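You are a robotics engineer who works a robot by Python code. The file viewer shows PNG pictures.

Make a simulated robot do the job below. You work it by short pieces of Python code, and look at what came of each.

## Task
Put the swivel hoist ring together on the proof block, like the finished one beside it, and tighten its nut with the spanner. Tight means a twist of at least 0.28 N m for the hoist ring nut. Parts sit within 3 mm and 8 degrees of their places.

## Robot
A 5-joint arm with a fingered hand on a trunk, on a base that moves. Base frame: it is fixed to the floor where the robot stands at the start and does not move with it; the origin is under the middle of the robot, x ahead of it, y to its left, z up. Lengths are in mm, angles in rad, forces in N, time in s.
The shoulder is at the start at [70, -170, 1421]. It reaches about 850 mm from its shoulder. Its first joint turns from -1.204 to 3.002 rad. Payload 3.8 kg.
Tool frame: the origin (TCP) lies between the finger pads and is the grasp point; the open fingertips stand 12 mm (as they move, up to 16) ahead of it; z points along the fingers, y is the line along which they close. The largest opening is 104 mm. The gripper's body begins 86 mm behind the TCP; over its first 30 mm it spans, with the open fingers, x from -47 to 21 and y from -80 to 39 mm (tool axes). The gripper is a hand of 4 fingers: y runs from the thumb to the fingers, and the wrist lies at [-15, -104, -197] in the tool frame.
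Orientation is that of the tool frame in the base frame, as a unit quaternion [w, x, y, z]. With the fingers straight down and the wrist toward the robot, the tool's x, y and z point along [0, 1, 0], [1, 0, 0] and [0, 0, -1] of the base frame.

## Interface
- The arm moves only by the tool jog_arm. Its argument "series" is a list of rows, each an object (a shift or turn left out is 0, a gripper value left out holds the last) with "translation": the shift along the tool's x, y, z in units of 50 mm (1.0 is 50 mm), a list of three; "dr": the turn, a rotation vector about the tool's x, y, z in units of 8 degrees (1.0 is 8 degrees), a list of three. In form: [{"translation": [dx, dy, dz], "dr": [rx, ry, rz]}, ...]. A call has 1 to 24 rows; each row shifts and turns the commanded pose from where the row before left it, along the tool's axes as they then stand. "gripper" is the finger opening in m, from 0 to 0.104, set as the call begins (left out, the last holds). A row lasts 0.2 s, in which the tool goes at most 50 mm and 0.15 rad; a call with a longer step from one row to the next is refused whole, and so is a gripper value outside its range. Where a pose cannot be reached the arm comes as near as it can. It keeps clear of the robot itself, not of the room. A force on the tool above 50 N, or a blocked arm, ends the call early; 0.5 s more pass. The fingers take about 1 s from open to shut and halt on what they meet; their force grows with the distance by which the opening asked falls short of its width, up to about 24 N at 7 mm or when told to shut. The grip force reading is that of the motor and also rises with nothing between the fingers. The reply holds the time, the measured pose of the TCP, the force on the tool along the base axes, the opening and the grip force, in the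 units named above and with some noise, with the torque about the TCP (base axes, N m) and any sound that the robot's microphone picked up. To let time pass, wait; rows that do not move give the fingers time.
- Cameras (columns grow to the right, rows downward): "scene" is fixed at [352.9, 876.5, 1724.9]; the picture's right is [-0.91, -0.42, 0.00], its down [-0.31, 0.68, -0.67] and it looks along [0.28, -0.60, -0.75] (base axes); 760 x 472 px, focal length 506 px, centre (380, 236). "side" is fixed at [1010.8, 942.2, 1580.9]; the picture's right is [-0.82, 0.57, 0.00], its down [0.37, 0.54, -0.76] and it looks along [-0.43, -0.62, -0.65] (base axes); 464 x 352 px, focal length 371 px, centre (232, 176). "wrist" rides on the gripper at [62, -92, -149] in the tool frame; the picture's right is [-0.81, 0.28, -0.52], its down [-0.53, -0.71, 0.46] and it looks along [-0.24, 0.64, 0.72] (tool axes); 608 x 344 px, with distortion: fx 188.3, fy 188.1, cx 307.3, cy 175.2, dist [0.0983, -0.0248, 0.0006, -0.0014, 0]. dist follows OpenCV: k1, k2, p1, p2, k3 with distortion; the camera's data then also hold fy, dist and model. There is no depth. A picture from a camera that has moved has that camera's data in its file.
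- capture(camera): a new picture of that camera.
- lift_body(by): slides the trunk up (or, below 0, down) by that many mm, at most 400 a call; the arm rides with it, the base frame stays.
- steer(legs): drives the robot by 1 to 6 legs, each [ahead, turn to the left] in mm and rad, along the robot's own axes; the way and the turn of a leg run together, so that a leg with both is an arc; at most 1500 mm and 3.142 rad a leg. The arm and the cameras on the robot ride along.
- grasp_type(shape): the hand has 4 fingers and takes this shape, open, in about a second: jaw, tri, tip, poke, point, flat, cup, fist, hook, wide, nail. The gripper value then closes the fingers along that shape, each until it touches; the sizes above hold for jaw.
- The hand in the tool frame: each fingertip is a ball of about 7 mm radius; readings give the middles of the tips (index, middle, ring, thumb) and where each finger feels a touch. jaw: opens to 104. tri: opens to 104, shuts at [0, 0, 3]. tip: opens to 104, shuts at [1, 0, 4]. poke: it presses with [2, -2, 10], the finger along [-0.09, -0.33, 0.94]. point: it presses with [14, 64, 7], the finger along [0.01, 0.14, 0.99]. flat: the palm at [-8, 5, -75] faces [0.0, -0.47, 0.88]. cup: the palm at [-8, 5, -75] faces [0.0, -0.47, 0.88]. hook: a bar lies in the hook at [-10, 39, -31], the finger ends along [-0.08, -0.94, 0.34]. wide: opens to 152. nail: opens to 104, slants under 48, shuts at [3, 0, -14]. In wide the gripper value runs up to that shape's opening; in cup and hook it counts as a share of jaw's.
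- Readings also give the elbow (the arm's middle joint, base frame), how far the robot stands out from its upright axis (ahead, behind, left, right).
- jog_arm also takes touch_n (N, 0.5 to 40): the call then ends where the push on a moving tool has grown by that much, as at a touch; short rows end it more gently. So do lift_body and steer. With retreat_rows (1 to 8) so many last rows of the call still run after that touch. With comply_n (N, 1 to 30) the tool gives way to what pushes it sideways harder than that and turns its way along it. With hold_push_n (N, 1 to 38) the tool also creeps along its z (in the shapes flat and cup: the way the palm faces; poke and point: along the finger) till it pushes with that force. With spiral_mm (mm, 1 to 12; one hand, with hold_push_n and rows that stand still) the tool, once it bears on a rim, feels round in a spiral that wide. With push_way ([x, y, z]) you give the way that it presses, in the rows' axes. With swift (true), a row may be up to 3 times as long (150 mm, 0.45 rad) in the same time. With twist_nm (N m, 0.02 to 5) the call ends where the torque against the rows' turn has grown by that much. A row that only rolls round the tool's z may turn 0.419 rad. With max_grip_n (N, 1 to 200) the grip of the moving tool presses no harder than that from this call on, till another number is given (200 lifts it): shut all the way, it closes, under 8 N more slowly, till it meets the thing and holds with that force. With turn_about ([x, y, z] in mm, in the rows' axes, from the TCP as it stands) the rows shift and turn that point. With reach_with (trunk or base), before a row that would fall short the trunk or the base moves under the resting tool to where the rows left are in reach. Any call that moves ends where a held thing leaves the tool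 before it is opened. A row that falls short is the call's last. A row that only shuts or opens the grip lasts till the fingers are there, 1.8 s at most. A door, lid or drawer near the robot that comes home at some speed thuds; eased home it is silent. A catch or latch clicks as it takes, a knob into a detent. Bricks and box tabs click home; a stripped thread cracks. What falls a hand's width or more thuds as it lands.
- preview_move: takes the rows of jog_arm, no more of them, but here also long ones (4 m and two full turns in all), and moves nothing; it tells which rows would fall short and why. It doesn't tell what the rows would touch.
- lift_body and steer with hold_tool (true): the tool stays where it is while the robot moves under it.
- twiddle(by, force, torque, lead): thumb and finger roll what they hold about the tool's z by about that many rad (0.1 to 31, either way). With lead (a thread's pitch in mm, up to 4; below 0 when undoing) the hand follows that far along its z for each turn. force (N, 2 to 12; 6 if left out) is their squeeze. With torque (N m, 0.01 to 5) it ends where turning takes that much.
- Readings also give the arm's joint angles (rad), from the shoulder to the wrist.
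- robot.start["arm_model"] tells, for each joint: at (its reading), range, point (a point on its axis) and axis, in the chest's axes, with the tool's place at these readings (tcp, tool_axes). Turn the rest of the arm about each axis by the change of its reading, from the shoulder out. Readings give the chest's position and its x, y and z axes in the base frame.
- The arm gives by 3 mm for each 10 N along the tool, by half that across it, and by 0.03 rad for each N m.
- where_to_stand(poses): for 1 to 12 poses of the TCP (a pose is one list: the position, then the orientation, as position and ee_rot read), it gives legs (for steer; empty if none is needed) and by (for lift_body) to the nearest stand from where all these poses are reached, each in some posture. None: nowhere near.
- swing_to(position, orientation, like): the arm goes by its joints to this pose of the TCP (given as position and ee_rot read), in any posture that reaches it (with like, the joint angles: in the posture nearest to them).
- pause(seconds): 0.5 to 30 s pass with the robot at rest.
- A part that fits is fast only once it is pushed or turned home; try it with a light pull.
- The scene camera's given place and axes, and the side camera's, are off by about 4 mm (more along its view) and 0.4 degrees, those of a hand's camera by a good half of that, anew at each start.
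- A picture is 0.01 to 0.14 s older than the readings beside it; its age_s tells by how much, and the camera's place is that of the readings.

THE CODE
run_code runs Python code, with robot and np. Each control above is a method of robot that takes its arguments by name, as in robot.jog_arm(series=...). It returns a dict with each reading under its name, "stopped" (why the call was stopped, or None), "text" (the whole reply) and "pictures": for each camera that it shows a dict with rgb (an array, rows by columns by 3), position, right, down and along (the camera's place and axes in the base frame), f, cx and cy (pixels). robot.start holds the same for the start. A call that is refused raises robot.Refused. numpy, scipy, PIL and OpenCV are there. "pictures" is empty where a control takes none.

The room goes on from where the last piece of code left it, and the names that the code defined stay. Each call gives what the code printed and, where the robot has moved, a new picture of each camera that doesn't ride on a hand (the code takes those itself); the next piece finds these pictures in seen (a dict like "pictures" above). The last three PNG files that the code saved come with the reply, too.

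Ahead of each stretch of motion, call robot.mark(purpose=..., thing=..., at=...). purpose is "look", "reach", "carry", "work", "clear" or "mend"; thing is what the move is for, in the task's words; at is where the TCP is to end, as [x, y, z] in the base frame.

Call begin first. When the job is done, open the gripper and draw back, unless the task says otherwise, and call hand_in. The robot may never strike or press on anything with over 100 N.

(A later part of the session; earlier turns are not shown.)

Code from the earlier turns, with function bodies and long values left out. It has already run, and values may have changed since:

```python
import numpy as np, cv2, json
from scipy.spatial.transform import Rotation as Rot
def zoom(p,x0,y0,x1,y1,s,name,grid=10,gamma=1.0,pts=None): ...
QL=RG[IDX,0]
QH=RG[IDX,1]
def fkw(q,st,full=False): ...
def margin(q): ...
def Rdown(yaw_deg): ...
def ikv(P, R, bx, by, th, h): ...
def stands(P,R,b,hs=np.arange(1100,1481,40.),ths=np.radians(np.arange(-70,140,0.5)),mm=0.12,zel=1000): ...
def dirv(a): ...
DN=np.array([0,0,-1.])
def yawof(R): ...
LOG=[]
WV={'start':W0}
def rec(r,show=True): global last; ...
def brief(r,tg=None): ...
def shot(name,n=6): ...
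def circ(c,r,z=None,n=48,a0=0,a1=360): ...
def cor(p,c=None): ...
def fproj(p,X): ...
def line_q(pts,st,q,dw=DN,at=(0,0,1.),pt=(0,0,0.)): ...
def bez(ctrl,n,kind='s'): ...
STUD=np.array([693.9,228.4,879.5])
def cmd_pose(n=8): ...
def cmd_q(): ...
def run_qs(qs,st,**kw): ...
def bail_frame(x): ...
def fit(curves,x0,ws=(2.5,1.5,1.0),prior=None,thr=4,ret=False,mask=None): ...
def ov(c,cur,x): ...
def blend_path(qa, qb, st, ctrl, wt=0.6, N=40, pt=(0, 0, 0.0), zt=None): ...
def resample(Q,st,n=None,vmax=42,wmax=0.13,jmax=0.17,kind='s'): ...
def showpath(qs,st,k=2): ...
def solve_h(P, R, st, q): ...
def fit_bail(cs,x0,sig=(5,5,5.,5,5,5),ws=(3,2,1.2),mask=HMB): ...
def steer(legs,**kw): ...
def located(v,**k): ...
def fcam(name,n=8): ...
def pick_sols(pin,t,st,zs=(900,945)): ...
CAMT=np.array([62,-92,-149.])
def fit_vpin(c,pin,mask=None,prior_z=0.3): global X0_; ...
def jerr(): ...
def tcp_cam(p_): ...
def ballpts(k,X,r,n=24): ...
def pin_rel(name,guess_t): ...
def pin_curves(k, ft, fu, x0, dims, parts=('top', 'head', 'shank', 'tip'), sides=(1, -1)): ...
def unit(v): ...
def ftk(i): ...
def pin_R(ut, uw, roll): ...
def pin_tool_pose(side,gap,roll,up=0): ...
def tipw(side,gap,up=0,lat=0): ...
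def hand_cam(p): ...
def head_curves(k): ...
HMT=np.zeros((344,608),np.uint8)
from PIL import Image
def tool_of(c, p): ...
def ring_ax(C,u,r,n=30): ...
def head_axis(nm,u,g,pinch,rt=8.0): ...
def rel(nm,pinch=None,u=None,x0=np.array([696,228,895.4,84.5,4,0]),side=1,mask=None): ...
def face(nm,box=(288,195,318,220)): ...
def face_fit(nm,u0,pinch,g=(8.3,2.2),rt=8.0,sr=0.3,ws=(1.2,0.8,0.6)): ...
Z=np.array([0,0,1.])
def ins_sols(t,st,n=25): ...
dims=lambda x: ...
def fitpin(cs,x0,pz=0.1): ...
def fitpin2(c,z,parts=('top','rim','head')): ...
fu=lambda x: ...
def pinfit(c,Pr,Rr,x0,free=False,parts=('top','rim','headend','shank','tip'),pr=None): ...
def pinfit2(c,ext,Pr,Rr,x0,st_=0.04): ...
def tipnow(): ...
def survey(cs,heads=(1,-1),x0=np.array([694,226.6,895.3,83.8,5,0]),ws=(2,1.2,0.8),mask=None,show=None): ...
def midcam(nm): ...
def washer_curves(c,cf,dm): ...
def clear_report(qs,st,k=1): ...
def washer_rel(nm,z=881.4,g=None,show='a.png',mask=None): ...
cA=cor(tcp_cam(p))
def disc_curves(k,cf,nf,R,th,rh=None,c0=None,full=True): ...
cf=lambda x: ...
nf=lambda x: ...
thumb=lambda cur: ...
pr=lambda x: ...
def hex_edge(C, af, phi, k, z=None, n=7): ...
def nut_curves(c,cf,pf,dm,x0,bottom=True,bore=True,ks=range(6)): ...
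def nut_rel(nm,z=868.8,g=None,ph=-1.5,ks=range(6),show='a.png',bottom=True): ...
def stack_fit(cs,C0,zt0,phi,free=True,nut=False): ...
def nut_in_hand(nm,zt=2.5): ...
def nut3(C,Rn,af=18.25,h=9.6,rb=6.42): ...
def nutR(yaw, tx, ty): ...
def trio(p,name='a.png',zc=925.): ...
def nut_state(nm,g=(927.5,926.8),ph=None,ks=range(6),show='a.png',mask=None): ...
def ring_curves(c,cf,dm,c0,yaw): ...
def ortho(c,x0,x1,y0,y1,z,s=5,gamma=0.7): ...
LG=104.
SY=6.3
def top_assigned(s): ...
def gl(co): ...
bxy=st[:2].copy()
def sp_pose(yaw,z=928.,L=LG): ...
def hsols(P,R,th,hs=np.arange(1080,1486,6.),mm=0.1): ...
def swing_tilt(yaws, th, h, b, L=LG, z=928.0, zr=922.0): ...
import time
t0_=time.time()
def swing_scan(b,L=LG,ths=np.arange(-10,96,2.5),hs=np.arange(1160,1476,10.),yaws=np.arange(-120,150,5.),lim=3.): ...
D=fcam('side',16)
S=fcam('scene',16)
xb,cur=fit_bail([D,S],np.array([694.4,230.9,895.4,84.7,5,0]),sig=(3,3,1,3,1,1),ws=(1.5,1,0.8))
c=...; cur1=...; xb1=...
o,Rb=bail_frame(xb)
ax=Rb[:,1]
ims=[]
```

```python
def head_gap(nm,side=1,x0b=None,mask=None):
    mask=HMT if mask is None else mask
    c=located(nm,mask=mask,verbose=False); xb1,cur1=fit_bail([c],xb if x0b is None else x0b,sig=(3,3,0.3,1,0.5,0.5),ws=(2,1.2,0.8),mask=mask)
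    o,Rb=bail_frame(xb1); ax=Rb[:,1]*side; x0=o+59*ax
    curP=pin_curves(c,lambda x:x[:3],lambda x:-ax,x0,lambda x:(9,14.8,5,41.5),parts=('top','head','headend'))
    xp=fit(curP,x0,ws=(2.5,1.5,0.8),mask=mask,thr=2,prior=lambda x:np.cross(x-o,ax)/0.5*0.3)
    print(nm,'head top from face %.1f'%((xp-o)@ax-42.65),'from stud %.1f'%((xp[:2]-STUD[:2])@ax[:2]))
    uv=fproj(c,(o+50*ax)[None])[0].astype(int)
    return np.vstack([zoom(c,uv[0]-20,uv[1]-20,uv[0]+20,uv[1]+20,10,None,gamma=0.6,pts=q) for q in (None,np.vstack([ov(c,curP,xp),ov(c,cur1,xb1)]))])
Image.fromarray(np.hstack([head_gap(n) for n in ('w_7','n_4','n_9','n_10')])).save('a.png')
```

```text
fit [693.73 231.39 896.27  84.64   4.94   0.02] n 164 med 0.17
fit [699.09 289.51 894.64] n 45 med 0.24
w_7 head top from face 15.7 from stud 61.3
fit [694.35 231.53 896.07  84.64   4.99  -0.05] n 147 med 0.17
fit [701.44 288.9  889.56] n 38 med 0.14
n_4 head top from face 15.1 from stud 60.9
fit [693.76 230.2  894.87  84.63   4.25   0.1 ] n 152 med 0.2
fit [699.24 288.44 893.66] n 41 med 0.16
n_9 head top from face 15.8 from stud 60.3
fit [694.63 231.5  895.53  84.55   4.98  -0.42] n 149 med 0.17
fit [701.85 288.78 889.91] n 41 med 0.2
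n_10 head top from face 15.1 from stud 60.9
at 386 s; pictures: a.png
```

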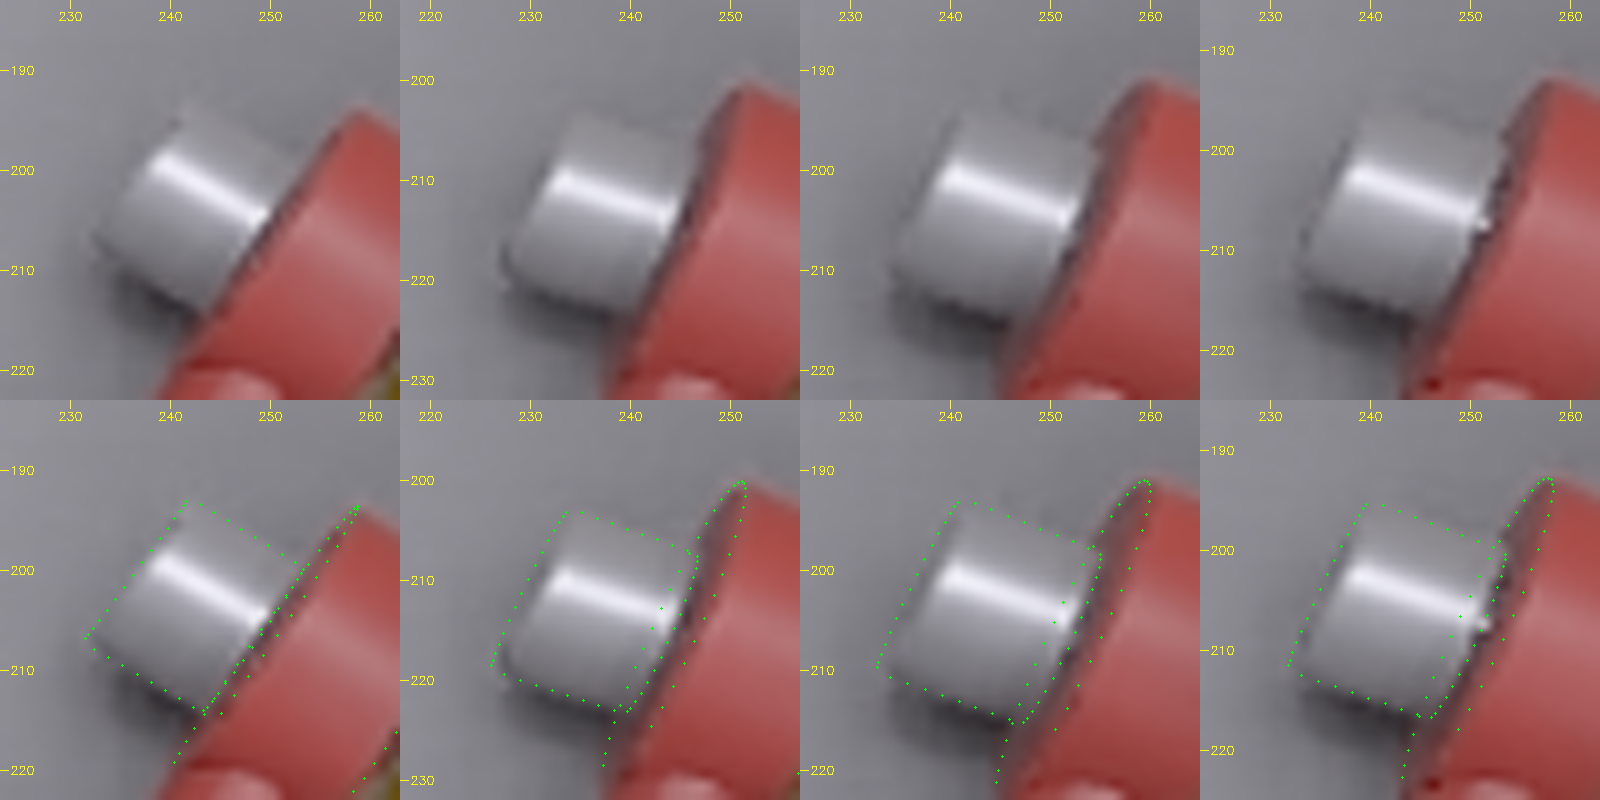

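```python
CMD=list(cmd_pose(8))
st,qc,res=cmd_q(); P,R=fkw(qc,st); print(res,P,last['position'])
AXd=dirv(84.6); HD=np.array([699.6,288.6,895.3])
E=HD+11*AXd+[0,0,3.6]
pts=[P+4*Z,P+11*Z]+bez([P+11*Z,P+[0,8,28],E+[0,8,55],E+[0,2,20],E],8,'l')
pts=pts[:-1]+[pts[-2]+0.7*(E-pts[-2]),E]
qs=line_q(pts,st,qc,DN); showpath(qs,st,1)
assert all(p_[2]>941 or p_[1]<238 or p_[1]>297 or (p_[1]>262 and p_[2]>928) for p_ in pts)
```

```text
[-0.01 -0.24  0.03  0.32  0.04  0.19] [694.74 226.67 933.08] [694.7, 226.4, 933.2]
  P [695. 227. 937.] z [ 0.  0. -1.] yaw -14 q [ 0.3   0.24  2.05 -1.74  0.39] elb [371. 182. 961.]
  P [695. 227. 944.] z [ 0.  0. -1.] yaw -15 q [ 0.31  0.24  2.06 -1.77  0.39] elb [375. 182. 962.]
  P [695. 238. 951.] z [ 0.  0. -1.] yaw -12 q [ 0.33  0.22  2.07 -1.78  0.35] elb [380. 192. 963.]
  P [696. 252. 952.] z [ 0.  0. -1.] yaw -9 q [ 0.34  0.18  2.06 -1.78  0.29] elb [382. 203. 962.]
  P [697. 265. 950.] z [ 0.  0. -1.] yaw -6 q [ 0.34  0.15  2.06 -1.77  0.23] elb [382. 215. 960.]
  P [698. 278. 945.] z [ 0.  0. -1.] yaw -3 q [ 0.34  0.12  2.04 -1.74  0.18] elb [380. 226. 959.]
  P [699. 289. 937.] z [-0.  0. -1.] yaw 0 q [ 0.33  0.09  2.02 -1.71  0.14] elb [376. 235. 956.]
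  P [700. 297. 926.] z [-0.  0. -1.] yaw 2 q [ 0.31  0.07  2.   -1.67  0.11] elb [370. 240. 954.]
  P [701. 300. 913.] z [-0.  0. -1.] yaw 3 q [ 0.29  0.06  1.98 -1.62  0.1 ] elb [364. 242. 951.]
  P [701. 300. 903.] z [ 0.  0. -1.] yaw 3 q [ 0.27  0.06  1.96 -1.59  0.1 ] elb [359. 241. 949.]
  P [701. 300. 899.] z [ 0.  0. -1.] yaw 3 q [ 0.27  0.06  1.95 -1.58  0.1 ] elb [357. 241. 948.]
at 386 s; pictures: scene, side
```

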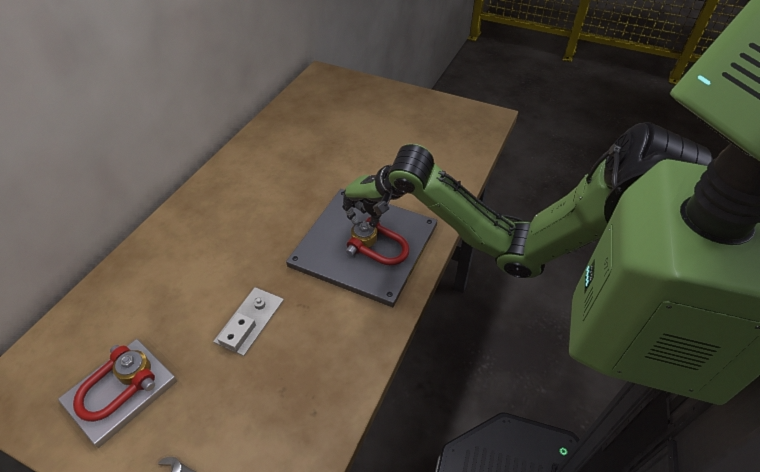

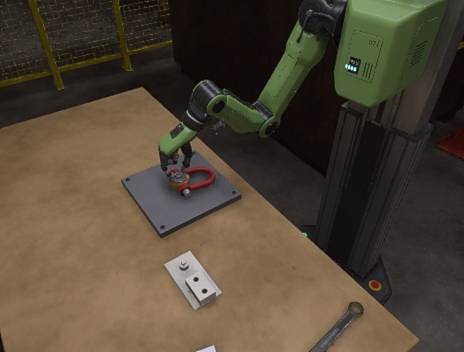

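```python
E=HD+12.5*AXd+[0,0,3.6]
pts=[P+6*Z,P+14*Z]+bez([P+14*Z,P+[0,12,28],E+[0,8,55],E+[0,2,20],E],7,'l')
pts=pts[:-1]+[pts[-2]+0.7*(E-pts[-2]),E]
qs=line_q(pts,st,qc,DN)
assert all(p_[2]>941 or p_[1]<238 or p_[1]>298 or (p_[1]>262 and p_[2]>928) for p_ in pts)
robot.mark(purpose='reach',thing='pin',at=[float(x) for x in E])
r=run_qs(qs,st,gripper=0.0,max_grip_n=8); print(r['fingertips'])
p=shot('m_1',6); D=fcam('side',6); S=fcam('scene',6)
Image.fromarray(zoom(p,255,170,365,280,8,None,gamma=0.7)).save('a.png')
ims=[]
for k in (S,D):
    uv=fproj(k,HD[None])[0].astype(int); ims.append(zoom(k,uv[0]-22,uv[1]-28,uv[0]+28,uv[1]+18,13,None,gamma=0.8))
Image.fromarray(np.hstack(ims)).save('b.png')
```

```text
t 388.1 P [700.1 302.3 899.6] yaw 2.9 z [-0.003, -0.0, -1.0] F [0.3, -0.5, 0.0] T [-0.04, 0.01, 0.01] grip 0.0/8.0 h 1267.6 stop None err [-0.68  1.26  0.7 ] [-0.0, 0.003, 0.001]
   > joints allow a turn about the tool's z of: [0.0, 0.0]
[[1.6, 2.7, 4.1], [-9.8, -4.4, -52.1], [-25.1, -6.3, -60.1], [-1.8, -6.7, 3.1]]
at 388 s; pictures: scene, side, a.png, b.png
```

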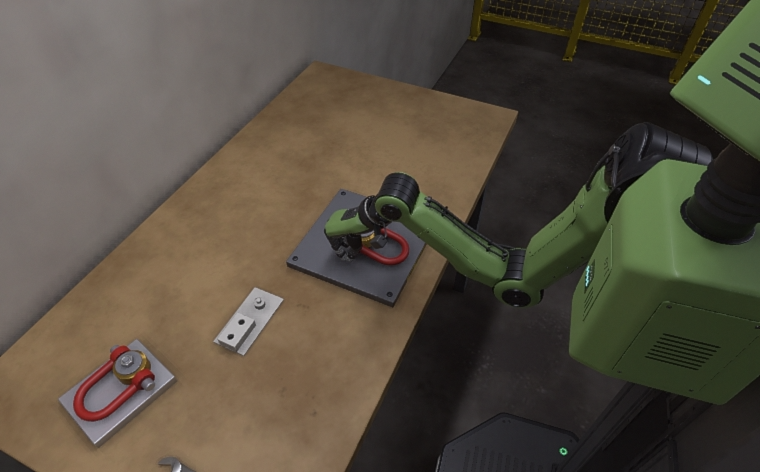

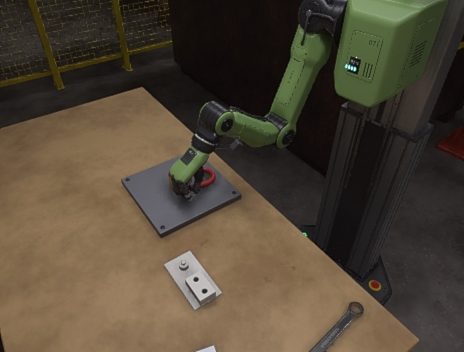

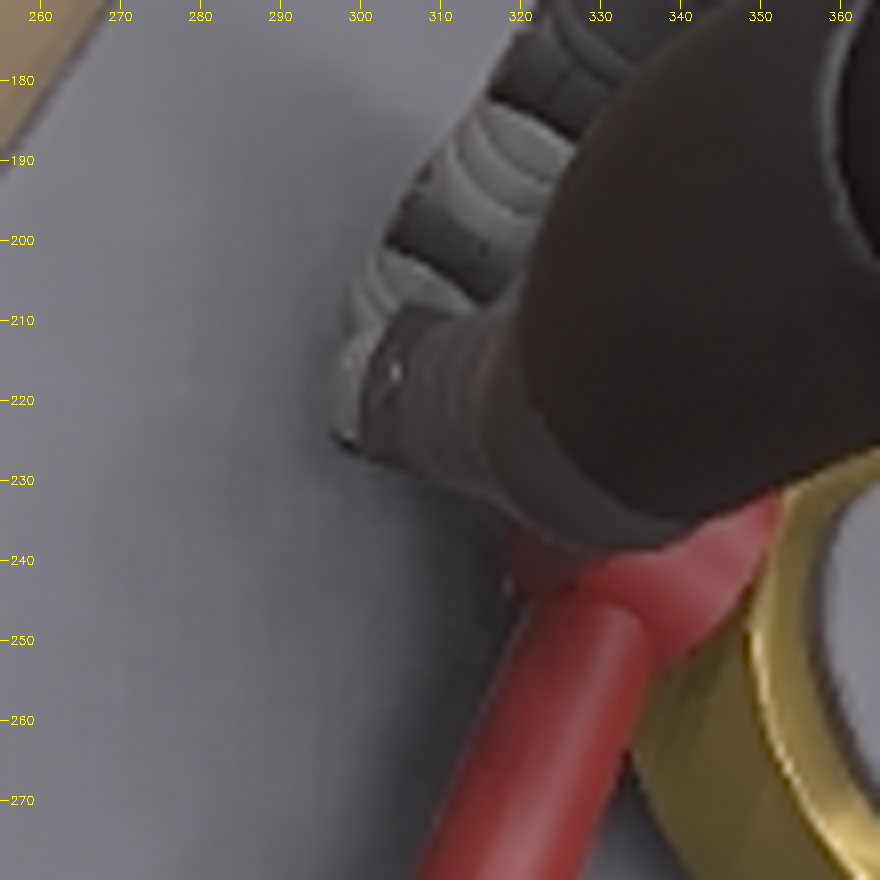

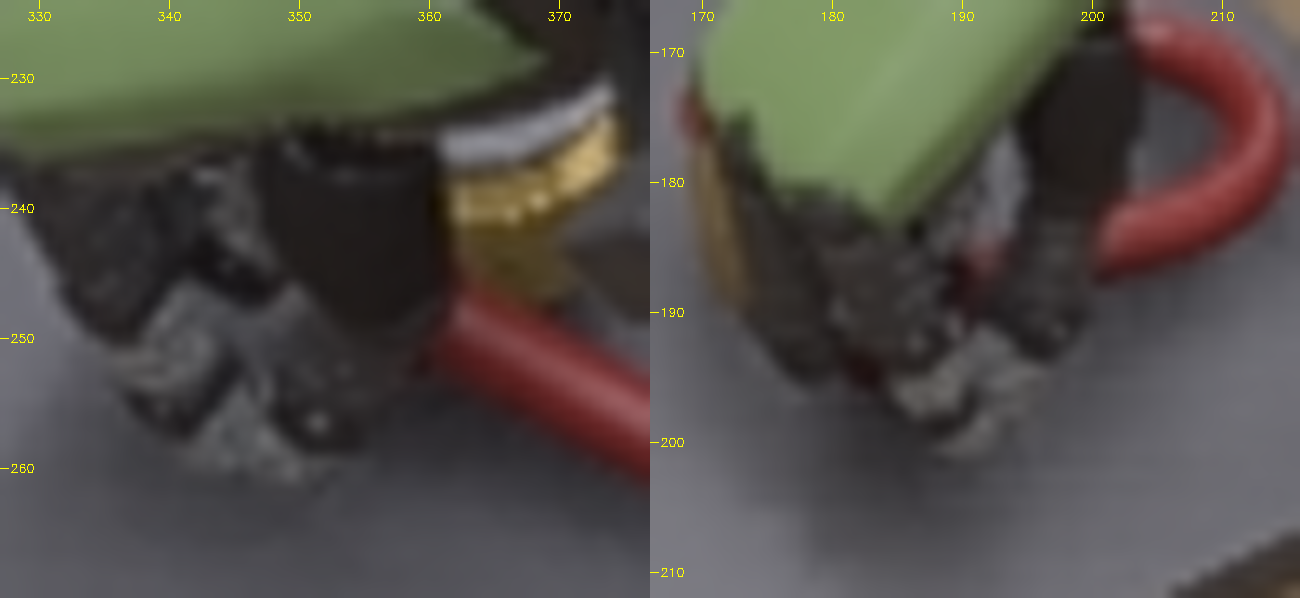

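```python
st,qc,res=cmd_q(); P,R=fkw(qc,st); LT=dirv(84.6-90)
pts=[P-s*AXd+l*LT-0.5*Z for s,l in ((1.5,2.0),(3.2,3.2),(4.5,3.4),(5.7,3.4),(6.9,3.4),(8.0,3.4))]
robot.mark(purpose='work',thing='pin',at=[float(x) for x in pts[-1]])
r=run_qs(line_q(pts,st,qc,DN),st,touch_n=7.0,tail=2); print(r['fingertips'])
p=shot('m_2',6); D=fcam('side',6); S=fcam('scene',6)
def bail_vs_body(nm,x0=None):
    c=located(nm,mask=HMT,verbose=False); x0=xb if x0 is None else x0
    cam=np.array(c['position']); av=np.degrees(np.arctan2(cam[1]-228.5,cam[0]-693.8))
    curB=[(c,lambda x:circ([x[0],x[1],915.3],21.0,n=30,a0=av+30,a1=av+120)),(c,lambda x:circ([x[0],x[1],911.8],21.0,n=30,a0=av-60,a1=av+30)),(c,lambda x:circ([x[0],x[1],883.3],27.8,n=20,a0=av-10,a1=av+60))]
    xB=fit(curB,[693.8,229],ws=(3,1.5,1),mask=HMT)
    x1,cur=fit_bail([c],x0,sig=(3,4,0.2,1,0.3,0.3),ws=(3,1.5,0.8),mask=HMT)
    print(nm,'bail - washer',x1[:2]-xB[:2])
    return zoom(c,280,200,420,344,5,None,gamma=0.7,pts=np.vstack([ov(c,curB,xB),ov(c,cur,x1)]))
Image.fromarray(np.hstack([bail_vs_body(n) for n in ('m_1','m_2')])).save('a.png')
```

```text
t 389.9 P [704.3 293.8 898.6] yaw 1.1 z [-0.001, 0.001, -1.0] F [0.0, 1.6, -0.5] T [0.01, 0.04, -0.04] grip 0.0/8.2 h 1267.6 stop None err [0.93 0.63 0.22] [0.001, 0.001, 0.005]
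   > mean force: [0.31, 0.75, 0.07]
   > joints allow a turn about the tool's z of: [0.0, 0.0]
[[1.6, 2.7, 4.1], [-8.5, -2.0, -58.6], [-24.8, -3.7, -64.8], [-0.2, -6.4, 2.4]]
fit [694.15 229.22] n 40 med 0.3
fit [691.14 232.03 894.81  86.16   5.    -0.01] n 42 med 0.23
m_1 bail - washer [-3.01  2.81]
fit [694.02 228.81] n 57 med 0.4
fit [694.95 230.58 894.8   84.34   4.99  -0.62] n 105 med 0.17
m_2 bail - washer [0.93 1.77]
at 390 s; pictures: scene, side, a.png
```

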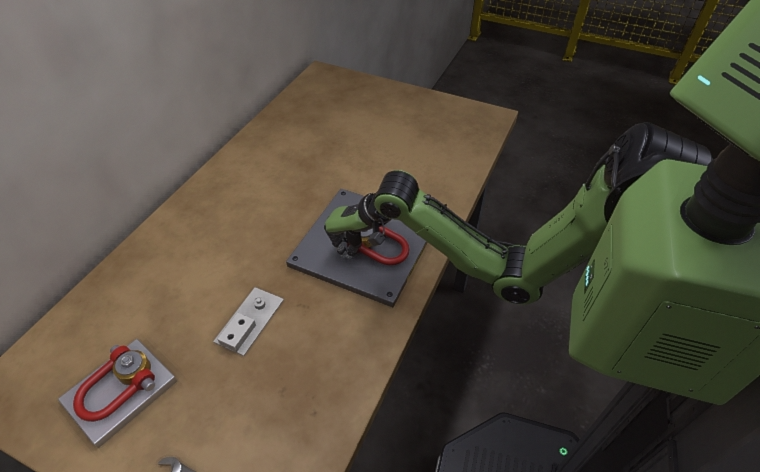

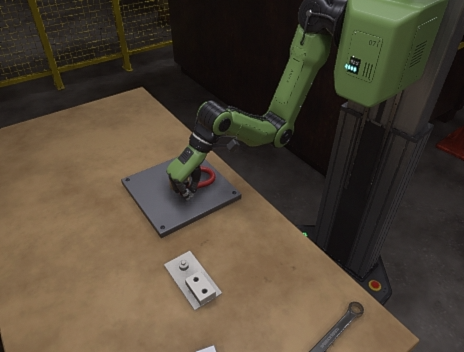

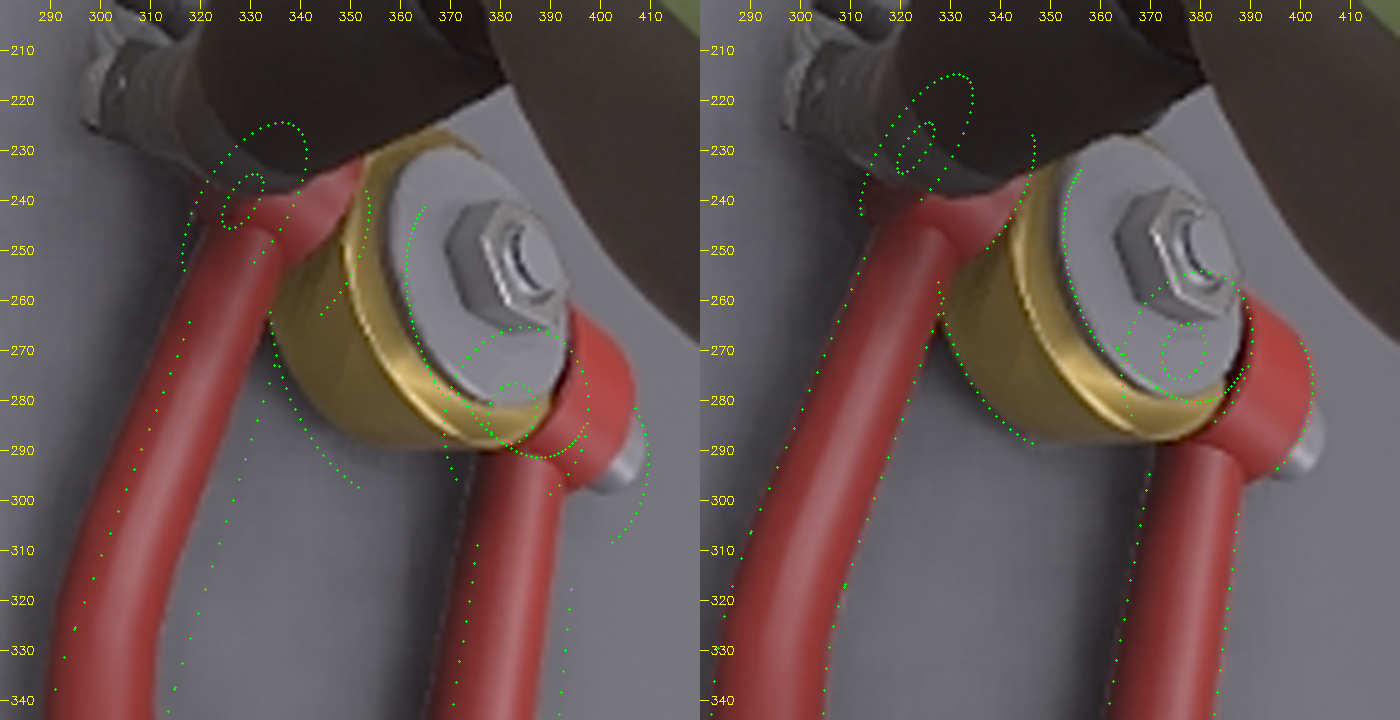

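```python
st,qc,res=cmd_q(); P,R=fkw(qc,st)
pts=[P-s*AXd for s in (1.0,2.0,3.0)]
r=run_qs(line_q(pts,st,qc,DN),st,touch_n=7.0,tail=2); print(r['fingertips'])
p=shot('m_3',6); D=fcam('side',6); S=fcam('scene',6)
Image.fromarray(np.hstack([bail_vs_body(n) for n in ('m_2','m_3')])).save('a.png')
```

```text
t 391.1 P [702.7 289.7 899.7] yaw 0.5 z [0.0, 0.0, -1.0] F [1.0, 2.0, -0.6] T [0.0, 0.02, 0.0] grip 0.0/8.3 h 1267.6 stop None err [-0.39 -0.4   1.31] [0.0, 0.0, 0.003]
   > mean force: [1.26, 2.66, 0.15]
   > joints allow a turn about the tool's z of: [0.0, 0.0]
[[1.6, 2.7, 4.1], [-8.5, -2.0, -58.6], [-24.8, -3.7, -64.8], [-0.2, -6.4, 2.4]]
fit [694.02 228.81] n 57 med 0.4
fit [694.95 230.58 894.8   84.34   4.99  -0.62] n 105 med 0.17
m_2 bail - washer [0.93 1.77]
fit [694.79 229.49] n 48 med 0.36
fit [695.58 229.41 894.81  83.5    5.01  -0.76] n 100 med 0.19
m_3 bail - washer [ 0.79 -0.08]
at 391 s; pictures: scene, side, a.png
```

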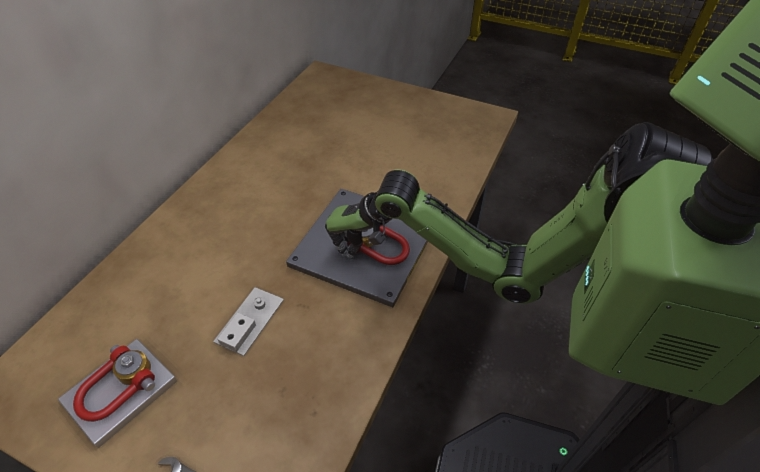

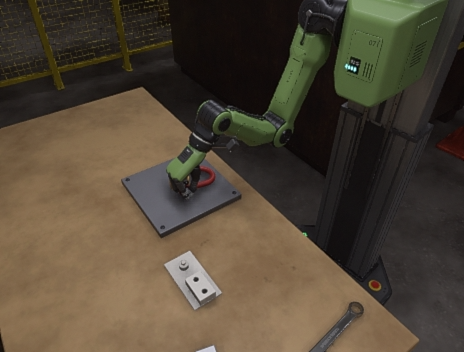

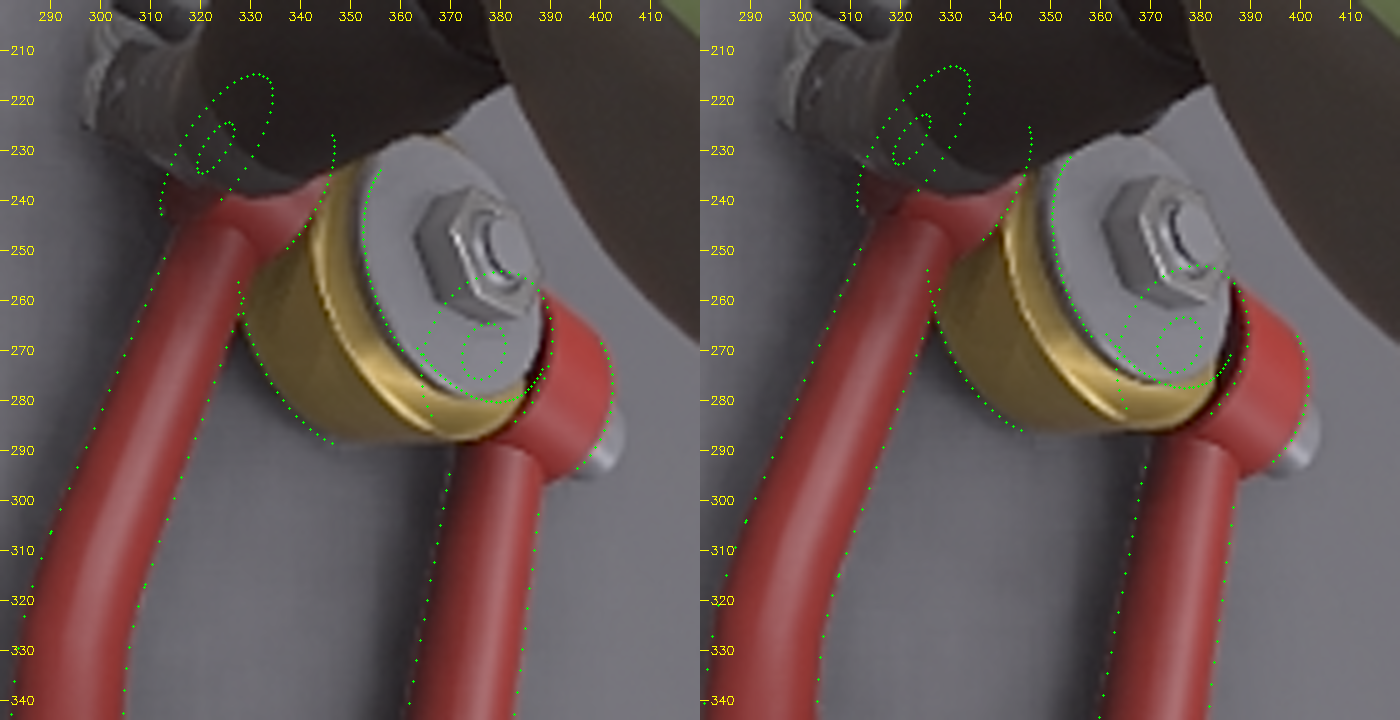

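```python
st,qc,res=cmd_q(); P,R=fkw(qc,st)
pts=bez([P,P+[1,22,2],P+[0,40,30],P+[0,60,55]],5)
robot.mark(purpose='clear',thing='pin',at=[float(x) for x in pts[-1]])
qs=line_q(pts,st,qc,DN); showpath(qs,st,1)
LG=101.; RING0=np.array([568.1,762.3]); PG=np.r_[RING0+LG*dirv(SY)[:2],871.5]
sol=[o for o in stands(PG+[0,0,55],Rdown(SY+90),st[:2],hs=np.array([st[3]]),ths=np.radians(np.arange(60,110,0.25)))]; print(sol)
thP,_,qP=sol[0]; sP=np.r_[st[:2],np.radians(thP),st[3]]
Pa=fkw(qs[-1],sP)[0]; Pb=fkw(qP,sP)[0]; print(Pa,Pb)
Q=blend_path(qs[-1],qP,sP,[Pa,Pa+[60,-60,25],Pb+[-50,0,45],Pb]); qq=resample(Q,sP); print(len(qq))
for x in qq:
    p_,R_,pts_=fkw(x,sP,True); print(p_.round(),'z',R_[:,2],'yaw %.0f'%yawof(R_),'cam',(p_+R_@CAMT).round(),'elb',pts_[2].round(),'wr',pts_[3].round(),x)
```

```text
P [703. 302. 902.] z [ 0.  0. -1.] yaw 3 q [ 0.28  0.06  1.94 -1.58  0.09] elb [360. 243. 951.]
  P [704. 317. 913.] z [ 0. -0. -1.] yaw 6 q [ 0.31  0.02  1.95 -1.61  0.04] elb [366. 256. 953.]
  P [703. 331. 929.] z [ 0. -0. -1.] yaw 9 q [ 0.34 -0.01  1.97 -1.66 -0.01] elb [375. 268. 958.]
  P [703. 342. 944.] z [ 0. -0. -1.] yaw 11 q [ 0.37 -0.04  1.98 -1.71 -0.06] elb [383. 279. 963.]
  P [703. 350. 953.] z [ 0. -0. -1.] yaw 13 q [ 0.39 -0.05  1.99 -1.74 -0.08] elb [389. 286. 966.]
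[(np.float64(77.13298192328449), np.float64(1267.8223355934247), array([-0.86,  2.01,  1.67,  0.12,  1.74]))]
[392.88 907.38 953.4 ] [668.37 773.39 926.65]
20
[398. 904. 954.] z [-0.01  0.03 -1.  ] yaw 80 cam [ 321.  820. 1101.] elb [343. 583. 962.] wr [ 395.  792. 1148.] [ 0.37 -0.04  2.02 -1.71 -0.04]
[404. 899. 956.] z [-0.01  0.07 -1.  ] yaw 77 cam [ 325.  813. 1100.] elb [347. 571. 957.] wr [ 397.  780. 1145.] [ 0.33 -0.02  2.06 -1.68  0.01]
[412. 892. 958.] z [-0.02  0.13 -0.99] yaw 73 cam [ 329.  804. 1098.] elb [353. 556. 951.] wr [ 400.  764. 1141.] [ 0.29  0.    2.11 -1.64  0.08]
[422. 884. 961.] z [-0.02  0.19 -0.98] yaw 69 cam [ 335.  792. 1097.] elb [361. 537. 946.] wr [ 403.  746. 1136.] [ 0.24  0.04  2.16 -1.59  0.17]
[437. 873. 964.] z [-0.01  0.26 -0.97] yaw 65 cam [ 343.  779. 1093.] elb [375. 513. 941.] wr [ 409.  725. 1128.] [ 0.18  0.1   2.22 -1.52  0.27]
[457. 860. 966.] z [ 0.02  0.33 -0.94] yaw 60 cam [ 356.  762. 1087.] elb [397. 480. 939.] wr [ 418.  701. 1118.] [ 0.1   0.18  2.27 -1.42  0.4 ]
[482. 845. 967.] z [ 0.05  0.41 -0.91] yaw 57 cam [ 374.  742. 1079.] elb [430. 441. 945.] wr [ 432.  676. 1105.] [ 0.    0.31  2.31 -1.29  0.55]
[508. 830. 968.] z [ 0.09  0.46 -0.88] yaw 57 cam [ 396.  723. 1069.] elb [472. 402. 963.] wr [ 451.  655. 1094.] [-0.09  0.46  2.31 -1.16  0.7 ]
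[531. 819. 967.] z [ 0.12  0.49 -0.87] yaw 59 cam [ 417.  706. 1059.] elb [512. 372. 991.] wr [ 473.  638. 1085.] [-0.17  0.62  2.3  -1.03  0.82]
[552. 809. 965.] z [ 0.13  0.49 -0.86] yaw 63 cam [ 439.  691. 1052.] elb [ 551.  351. 1028.] wr [ 497.  626. 1080.] [-0.25  0.79  2.27 -0.91  0.94]
[570. 802. 962.] z [ 0.14  0.49 -0.86] yaw 68 cam [ 461.  678. 1047.] elb [ 585.  339. 1071.] wr [ 522.  617. 1079.] [-0.32  0.95  2.23 -0.8   1.04]
[588. 796. 958.] z [ 0.13  0.47 -0.87] yaw 73 cam [ 485.  667. 1044.] elb [ 613.  337. 1117.] wr [ 548.  612. 1080.] [-0.39  1.11  2.18 -0.68  1.14]
[604. 791. 954.] z [ 0.12  0.43 -0.89] yaw 78 cam [ 508.  659. 1044.] elb [ 635.  344. 1163.] wr [ 575.  611. 1084.] [-0.46  1.26  2.12 -0.56  1.24]
[618. 787. 949.] z [ 0.1   0.39 -0.92] yaw 83 cam [ 531.  654. 1047.] elb [ 650.  358. 1207.] wr [ 601.  613. 1089.] [-0.52  1.41  2.05 -0.44  1.34]
[632. 783. 945.] z [ 0.08  0.33 -0.94] yaw 87 cam [ 554.  652. 1051.] elb [ 659.  379. 1247.] wr [ 626.  619. 1097.] [-0.59  1.56  1.98 -0.32  1.43]
[644. 779. 940.] z [ 0.05  0.25 -0.97] yaw 90 cam [ 574.  654. 1057.] elb [ 662.  404. 1280.] wr [ 648.  628. 1104.] [-0.66  1.68  1.9  -0.2   1.52]
[654. 776. 935.] z [ 0.03  0.18 -0.98] yaw 92 cam [ 590.  657. 1063.] elb [ 662.  430. 1304.] wr [ 666.  639. 1111.] [-0.72  1.79  1.83 -0.09  1.59]
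[661. 774. 931.] z [ 0.02  0.11 -0.99] yaw 94 cam [ 603.  663. 1068.] elb [ 659.  453. 1321.] wr [ 679.  651. 1117.] [-0.78  1.88  1.77 -0.01  1.65]
[666. 774. 929.] z [ 0.01  0.05 -1.  ] yaw 95 cam [ 611.  669. 1072.] elb [ 655.  473. 1332.] wr [ 689.  662. 1121.] [-0.82  1.95  1.71  0.07  1.71]
[668. 773. 927.] z [-0. -0. -1.] yaw 96 cam [ 617.  675. 1076.] elb [ 652.  490. 1339.] wr [ 695.  671. 1124.] [-0.86  2.01  1.67  0.12  1.74]
at 391 s; pictures: none, as the robot has not moved
```

```python
r=run_qs(qs,st)
p=shot('m_4',6)
robot.mark(purpose='reach',thing='spanner',at=[float(x) for x in PG])
r=rec(robot.grasp_type(shape='jaw'),False); brief(r)
r=steer([[0,np.radians(thP-np.degrees(st[2]))*1.005]])
CMD=list(cmd_pose(8)); st,qc,res=cmd_q(); P,R=fkw(qc,st); print(st,np.degrees(st[2]),res,P)
qP2,hP=solve_h(PG+[0,0,55],Rdown(SY+90),st,qP); print(qP2,hP)
Pb=fkw(qP2,st)[0]; assert abs(Pb[2]-926.5)<15
Q=blend_path(qc,qP2,st,[P,P+[60,-60,25],Pb+[-50,0,45],Pb]); qq2=resample(Q,st); 
dev=max(np.abs(a-b).max() for a,b in zip(resample(Q,st,n=len(qq)),qq)); print(len(qq2),dev); assert dev<0.12
r=run_qs(qq2,st,gripper=0.038); print(r['fingertips'])
p=shot('k_1',10); D=fcam('side',10); S=fcam('scene',10)
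Image.fromarray(zoom(p,150,110,400,290,5,None,gamma=0.8,grid=20)).save('a.png')
Image.fromarray(zoom(WV['m_4'],280,220,420,344,7,None,gamma=0.7)).save('b.png')
```

```text
t 392.4 P [702.8 351.2 952.1] yaw 13.2 z [0.001, 0.002, -1.0] F [0.1, 0.3, 0.7] T [-0.01, -0.04, 0.01] grip 0.0/8.1 h 1267.6 stop None err [-0.31  1.35 -1.3 ] [0.002, -0.001, 0.003]
   > joints allow a turn about the tool's z of: [0.0, 0.0]
t 393.3 P [702.9 351.5 951.9] yaw 13.2 z [0.001, 0.002, -1.0] F [-0.7, 0.3, 0.0] T [0.01, -0.01, 0.02] grip 95.3/0.0 h 1267.6 stop None
t 396.8 P [376.5 913.1 952.7] yaw 84.0 z [-0.002, 0.0, -1.0] F [-0.9, 0.5, 0.7] T [-0.03, 0.01, 0.0] grip 98.3/0.0 h 1267.6 stop None err [-1.43 -1.52 -0.7 ] [0.0, 0.002, 0.003]
   chest [143.2, 403.6, 1267.6] 78.86085770270496
[ 143.46  402.93    1.38 1267.56] 78.86085770270496 [-0.01  0.    0.   -0.   -0.01 -0.01] [376.63 913.53 952.2 ]
[-0.87  1.95  1.66  0.11  1.71] 1282.8314169173525
Traceback (most recent call last):
  File "code172", line 9, in <module>
    Pb=fkw(qP2,st)[0]; assert abs(Pb[2]-926.5)<15
                              ^^^^^^^^^^^^^^^^^^^
AssertionError
at 397 s; pictures: scene, side
```

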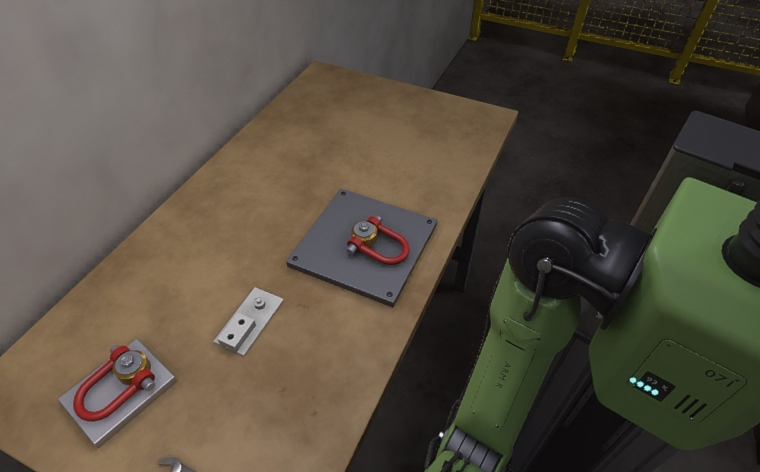

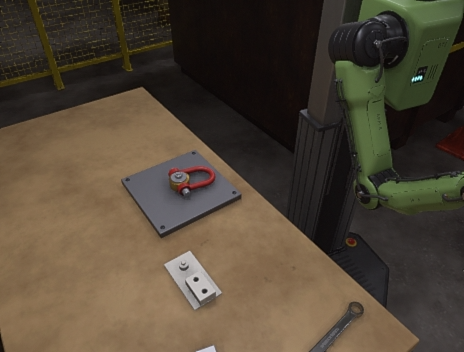

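```python
Q=blend_path(qc,qP2,st,[P,P+[60,-60,25],Pb+[-45,0,60],Pb]); qq2=resample(Q,st); print(len(qq2))
for x in qq2:
    p_,R_,pts_=fkw(x,st,True); print(p_.round(),'z',R_[:,2],'yaw %.0f'%yawof(R_),'cam',(p_+R_@CAMT).round(),'elb',pts_[2].round(),'lowest tip %.0f'%min((p_+R_@np.array(k))[2]-8 for k in ([6,26,4],[-27,26,0],[0,-28,3])))
D=fcam('side',16); S=fcam('scene',16)
xb,cur=fit_bail([D,S],np.array([694.4,228.5,895.4,84,5,0]),sig=(3,3,1,3,1,1),ws=(1.5,1,0.8))
o,Rb=bail_frame(xb); ax=Rb[:,1]; ims=[]
for k in (S,D):
    uv=fproj(k,o[None])[0].astype(int)
    pts=np.vstack([fproj(k,ring_ax(o+s*ax,ax,9,20)) for s in (57.65,-57.65)])
    ims.append(np.vstack([zoom(k,uv[0]-26,uv[1]-24,uv[0]+26,uv[1]+24,12,None,gamma=0.8),zoom(k,uv[0]-26,uv[1]-24,uv[0]+26,uv[1]+24,12,None,gamma=0.8,pts=pts)]))
Image.fromarray(np.hstack(ims)).save('a.png')
Image.fromarray(zoom(WV['m_4'],280,220,420,344,7,None,gamma=0.7)).save('b.png')
```

```text
20
[382. 910. 953.] z [-0.01  0.03 -1.  ] yaw 82 cam [ 308.  823. 1100.] elb [337. 587. 961.] lowest tip 941
[388. 905. 955.] z [-0.02  0.07 -1.  ] yaw 79 cam [ 312.  816. 1100.] elb [342. 576. 956.] lowest tip 942
[397. 898. 957.] z [-0.02  0.12 -0.99] yaw 75 cam [ 317.  808. 1099.] elb [349. 562. 951.] lowest tip 943
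[409. 889. 960.] z [-0.03  0.17 -0.98] yaw 71 cam [ 324.  797. 1097.] elb [359. 544. 945.] lowest tip 945
[425. 877. 963.] z [-0.02  0.24 -0.97] yaw 66 cam [ 334.  783. 1094.] elb [374. 520. 941.] lowest tip 946
[447. 863. 965.] z [ 0.01  0.31 -0.95] yaw 62 cam [ 349.  766. 1089.] elb [400. 488. 939.] lowest tip 946
[475. 847. 966.] z [ 0.05  0.38 -0.93] yaw 58 cam [ 368.  747. 1081.] elb [436. 450. 946.] lowest tip 945
[503. 833. 966.] z [ 0.1   0.42 -0.9 ] yaw 58 cam [ 389.  729. 1071.] elb [478. 413. 965.] lowest tip 943
[527. 821. 964.] z [ 0.13  0.44 -0.89] yaw 60 cam [ 411.  713. 1061.] elb [518. 384. 994.] lowest tip 941
[549. 811. 961.] z [ 0.16  0.44 -0.88] yaw 63 cam [ 432.  699. 1053.] elb [ 556.  364. 1031.] lowest tip 938
[569. 803. 958.] z [ 0.18  0.43 -0.88] yaw 68 cam [ 454.  687. 1046.] elb [ 589.  352. 1074.] lowest tip 934
[587. 797. 953.] z [ 0.18  0.41 -0.89] yaw 73 cam [ 477.  676. 1041.] elb [ 617.  350. 1120.] lowest tip 929
[604. 793. 947.] z [ 0.18  0.38 -0.91] yaw 78 cam [ 501.  669. 1038.] elb [ 638.  358. 1166.] lowest tip 924
[620. 789. 939.] z [ 0.16  0.34 -0.93] yaw 83 cam [ 525.  664. 1038.] elb [ 652.  373. 1209.] lowest tip 918
[635. 786. 932.] z [ 0.13  0.29 -0.95] yaw 87 cam [ 549.  661. 1040.] elb [ 660.  394. 1247.] lowest tip 913
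[646. 783. 925.] z [ 0.1   0.23 -0.97] yaw 90 cam [ 569.  661. 1043.] elb [ 663.  417. 1275.] lowest tip 908
[655. 780. 920.] z [ 0.06  0.16 -0.98] yaw 92 cam [ 586.  663. 1048.] elb [ 663.  439. 1295.] lowest tip 905
[661. 777. 916.] z [ 0.04  0.1  -0.99] yaw 94 cam [ 600.  667. 1052.] elb [ 661.  459. 1310.] lowest tip 902
[666. 775. 913.] z [ 0.02  0.05 -1.  ] yaw 95 cam [ 610.  671. 1057.] elb [ 658.  477. 1320.] lowest tip 901
[668. 773. 911.] z [ 0. -0. -1.] yaw 96 cam [ 617.  675. 1060.] elb [ 655.  491. 1326.] lowest tip 899
fit [693.94 228.17 895.35  83.6    5.24   0.02] n 432 med 0.14
at 397 s; pictures: a.png, b.png
```

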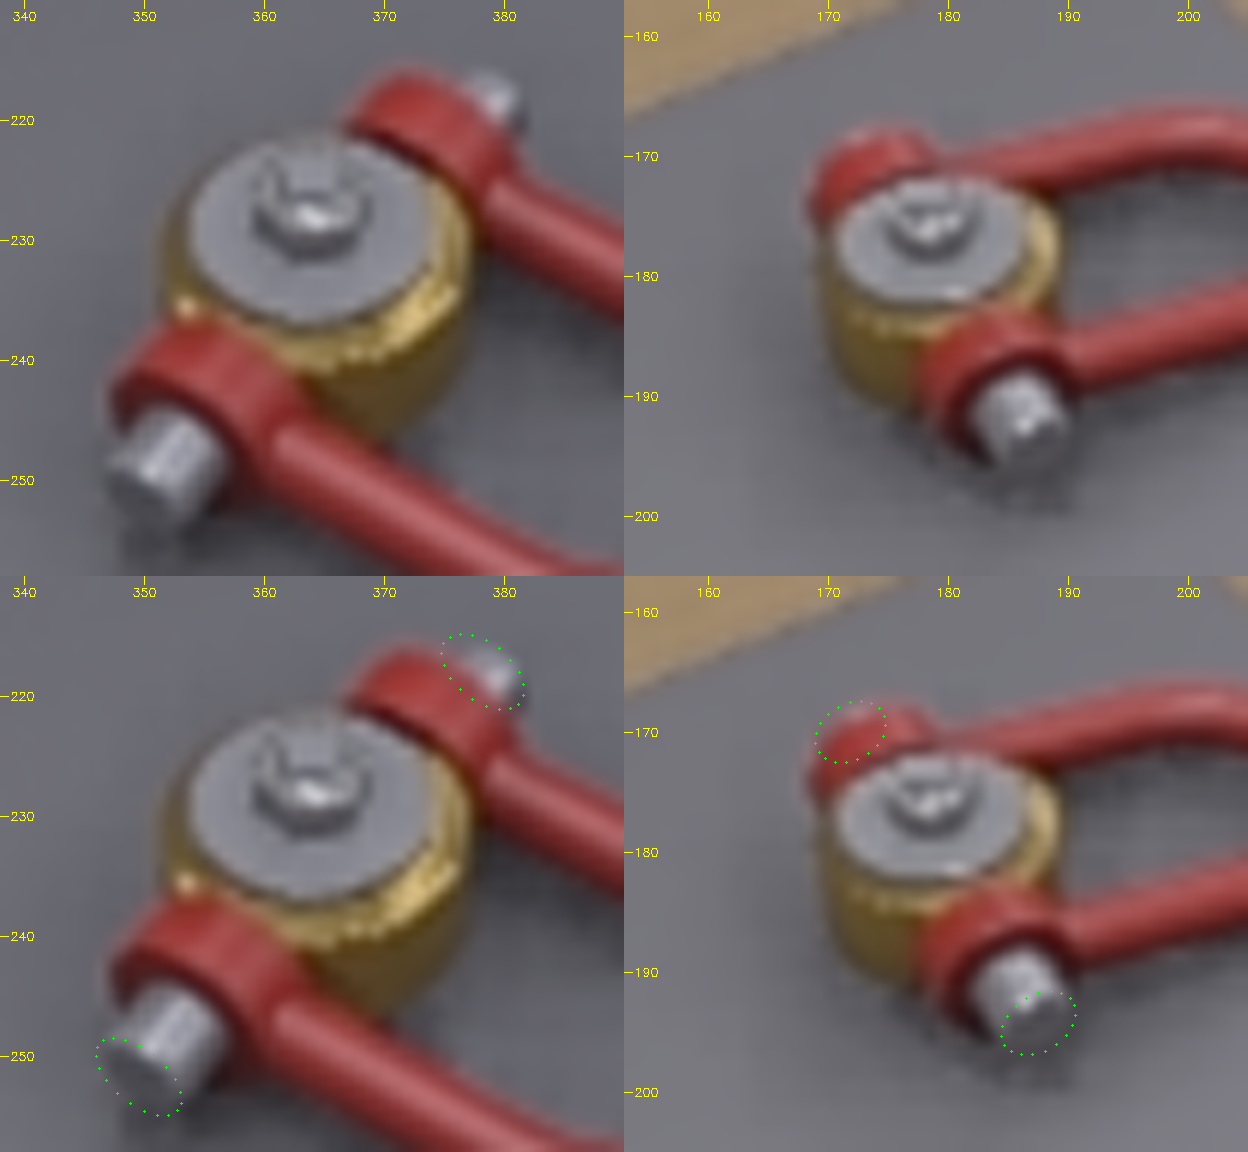

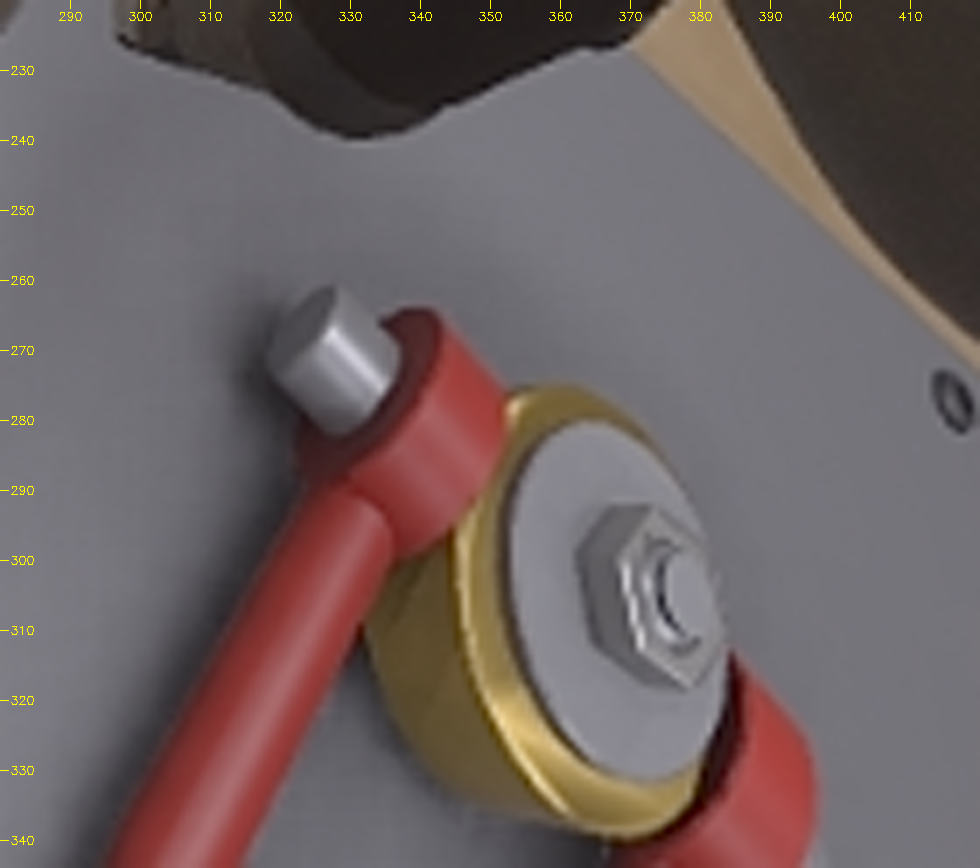

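```python
r=run_qs(qq2,st,gripper=0.038); print(r['fingertips'])
p=shot('k_1',12); D=fcam('side',10); S=fcam('scene',10)
Image.fromarray(zoom(p,150,110,400,290,5,None,gamma=0.8,grid=20)).save('a.png')
cA=cor(tcp_cam(p)); print('pic-tcp',cor(p)['position']-cA['position'])
Image.fromarray(np.vstack([ortho(cA,545,700,735,800,z,8) for z in (872,868)])).save('b.png')
```

```text
Traceback (most recent call last):
  File "code174", line 2, in <module>
    r=run_qs(qq2,st,gripper=0.038); print(r['fingertips'])
  File "code30", line 22, in run_qs
    return run_poses([fkw(x,st) for x in qs],**kw)
  File "code44", line 8, in run_poses
    t=robot.preview_move(series=rows)['text']; assert t.startswith('every row'),t
                                                      ~~~~~~~~~~~~^^^^^^^^^^^^^
AssertionError: would fall short: row 17 (row 17: the arm can't take that pose from this posture; short by 11.0 mm and 0.087 rad; another posture of the arm reaches the last pose; with reach_with the robot looks for a place from which the rows are in reach)
fingertips at the last pose, as now bent (base frame): [[657.0, 828.0, 907.0], [673.0, 833.0, 907.0], [689.0, 836.0, 911.0], [675.0, 714.0, 909.0]]
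at 397 s; pictures: scene, side
```

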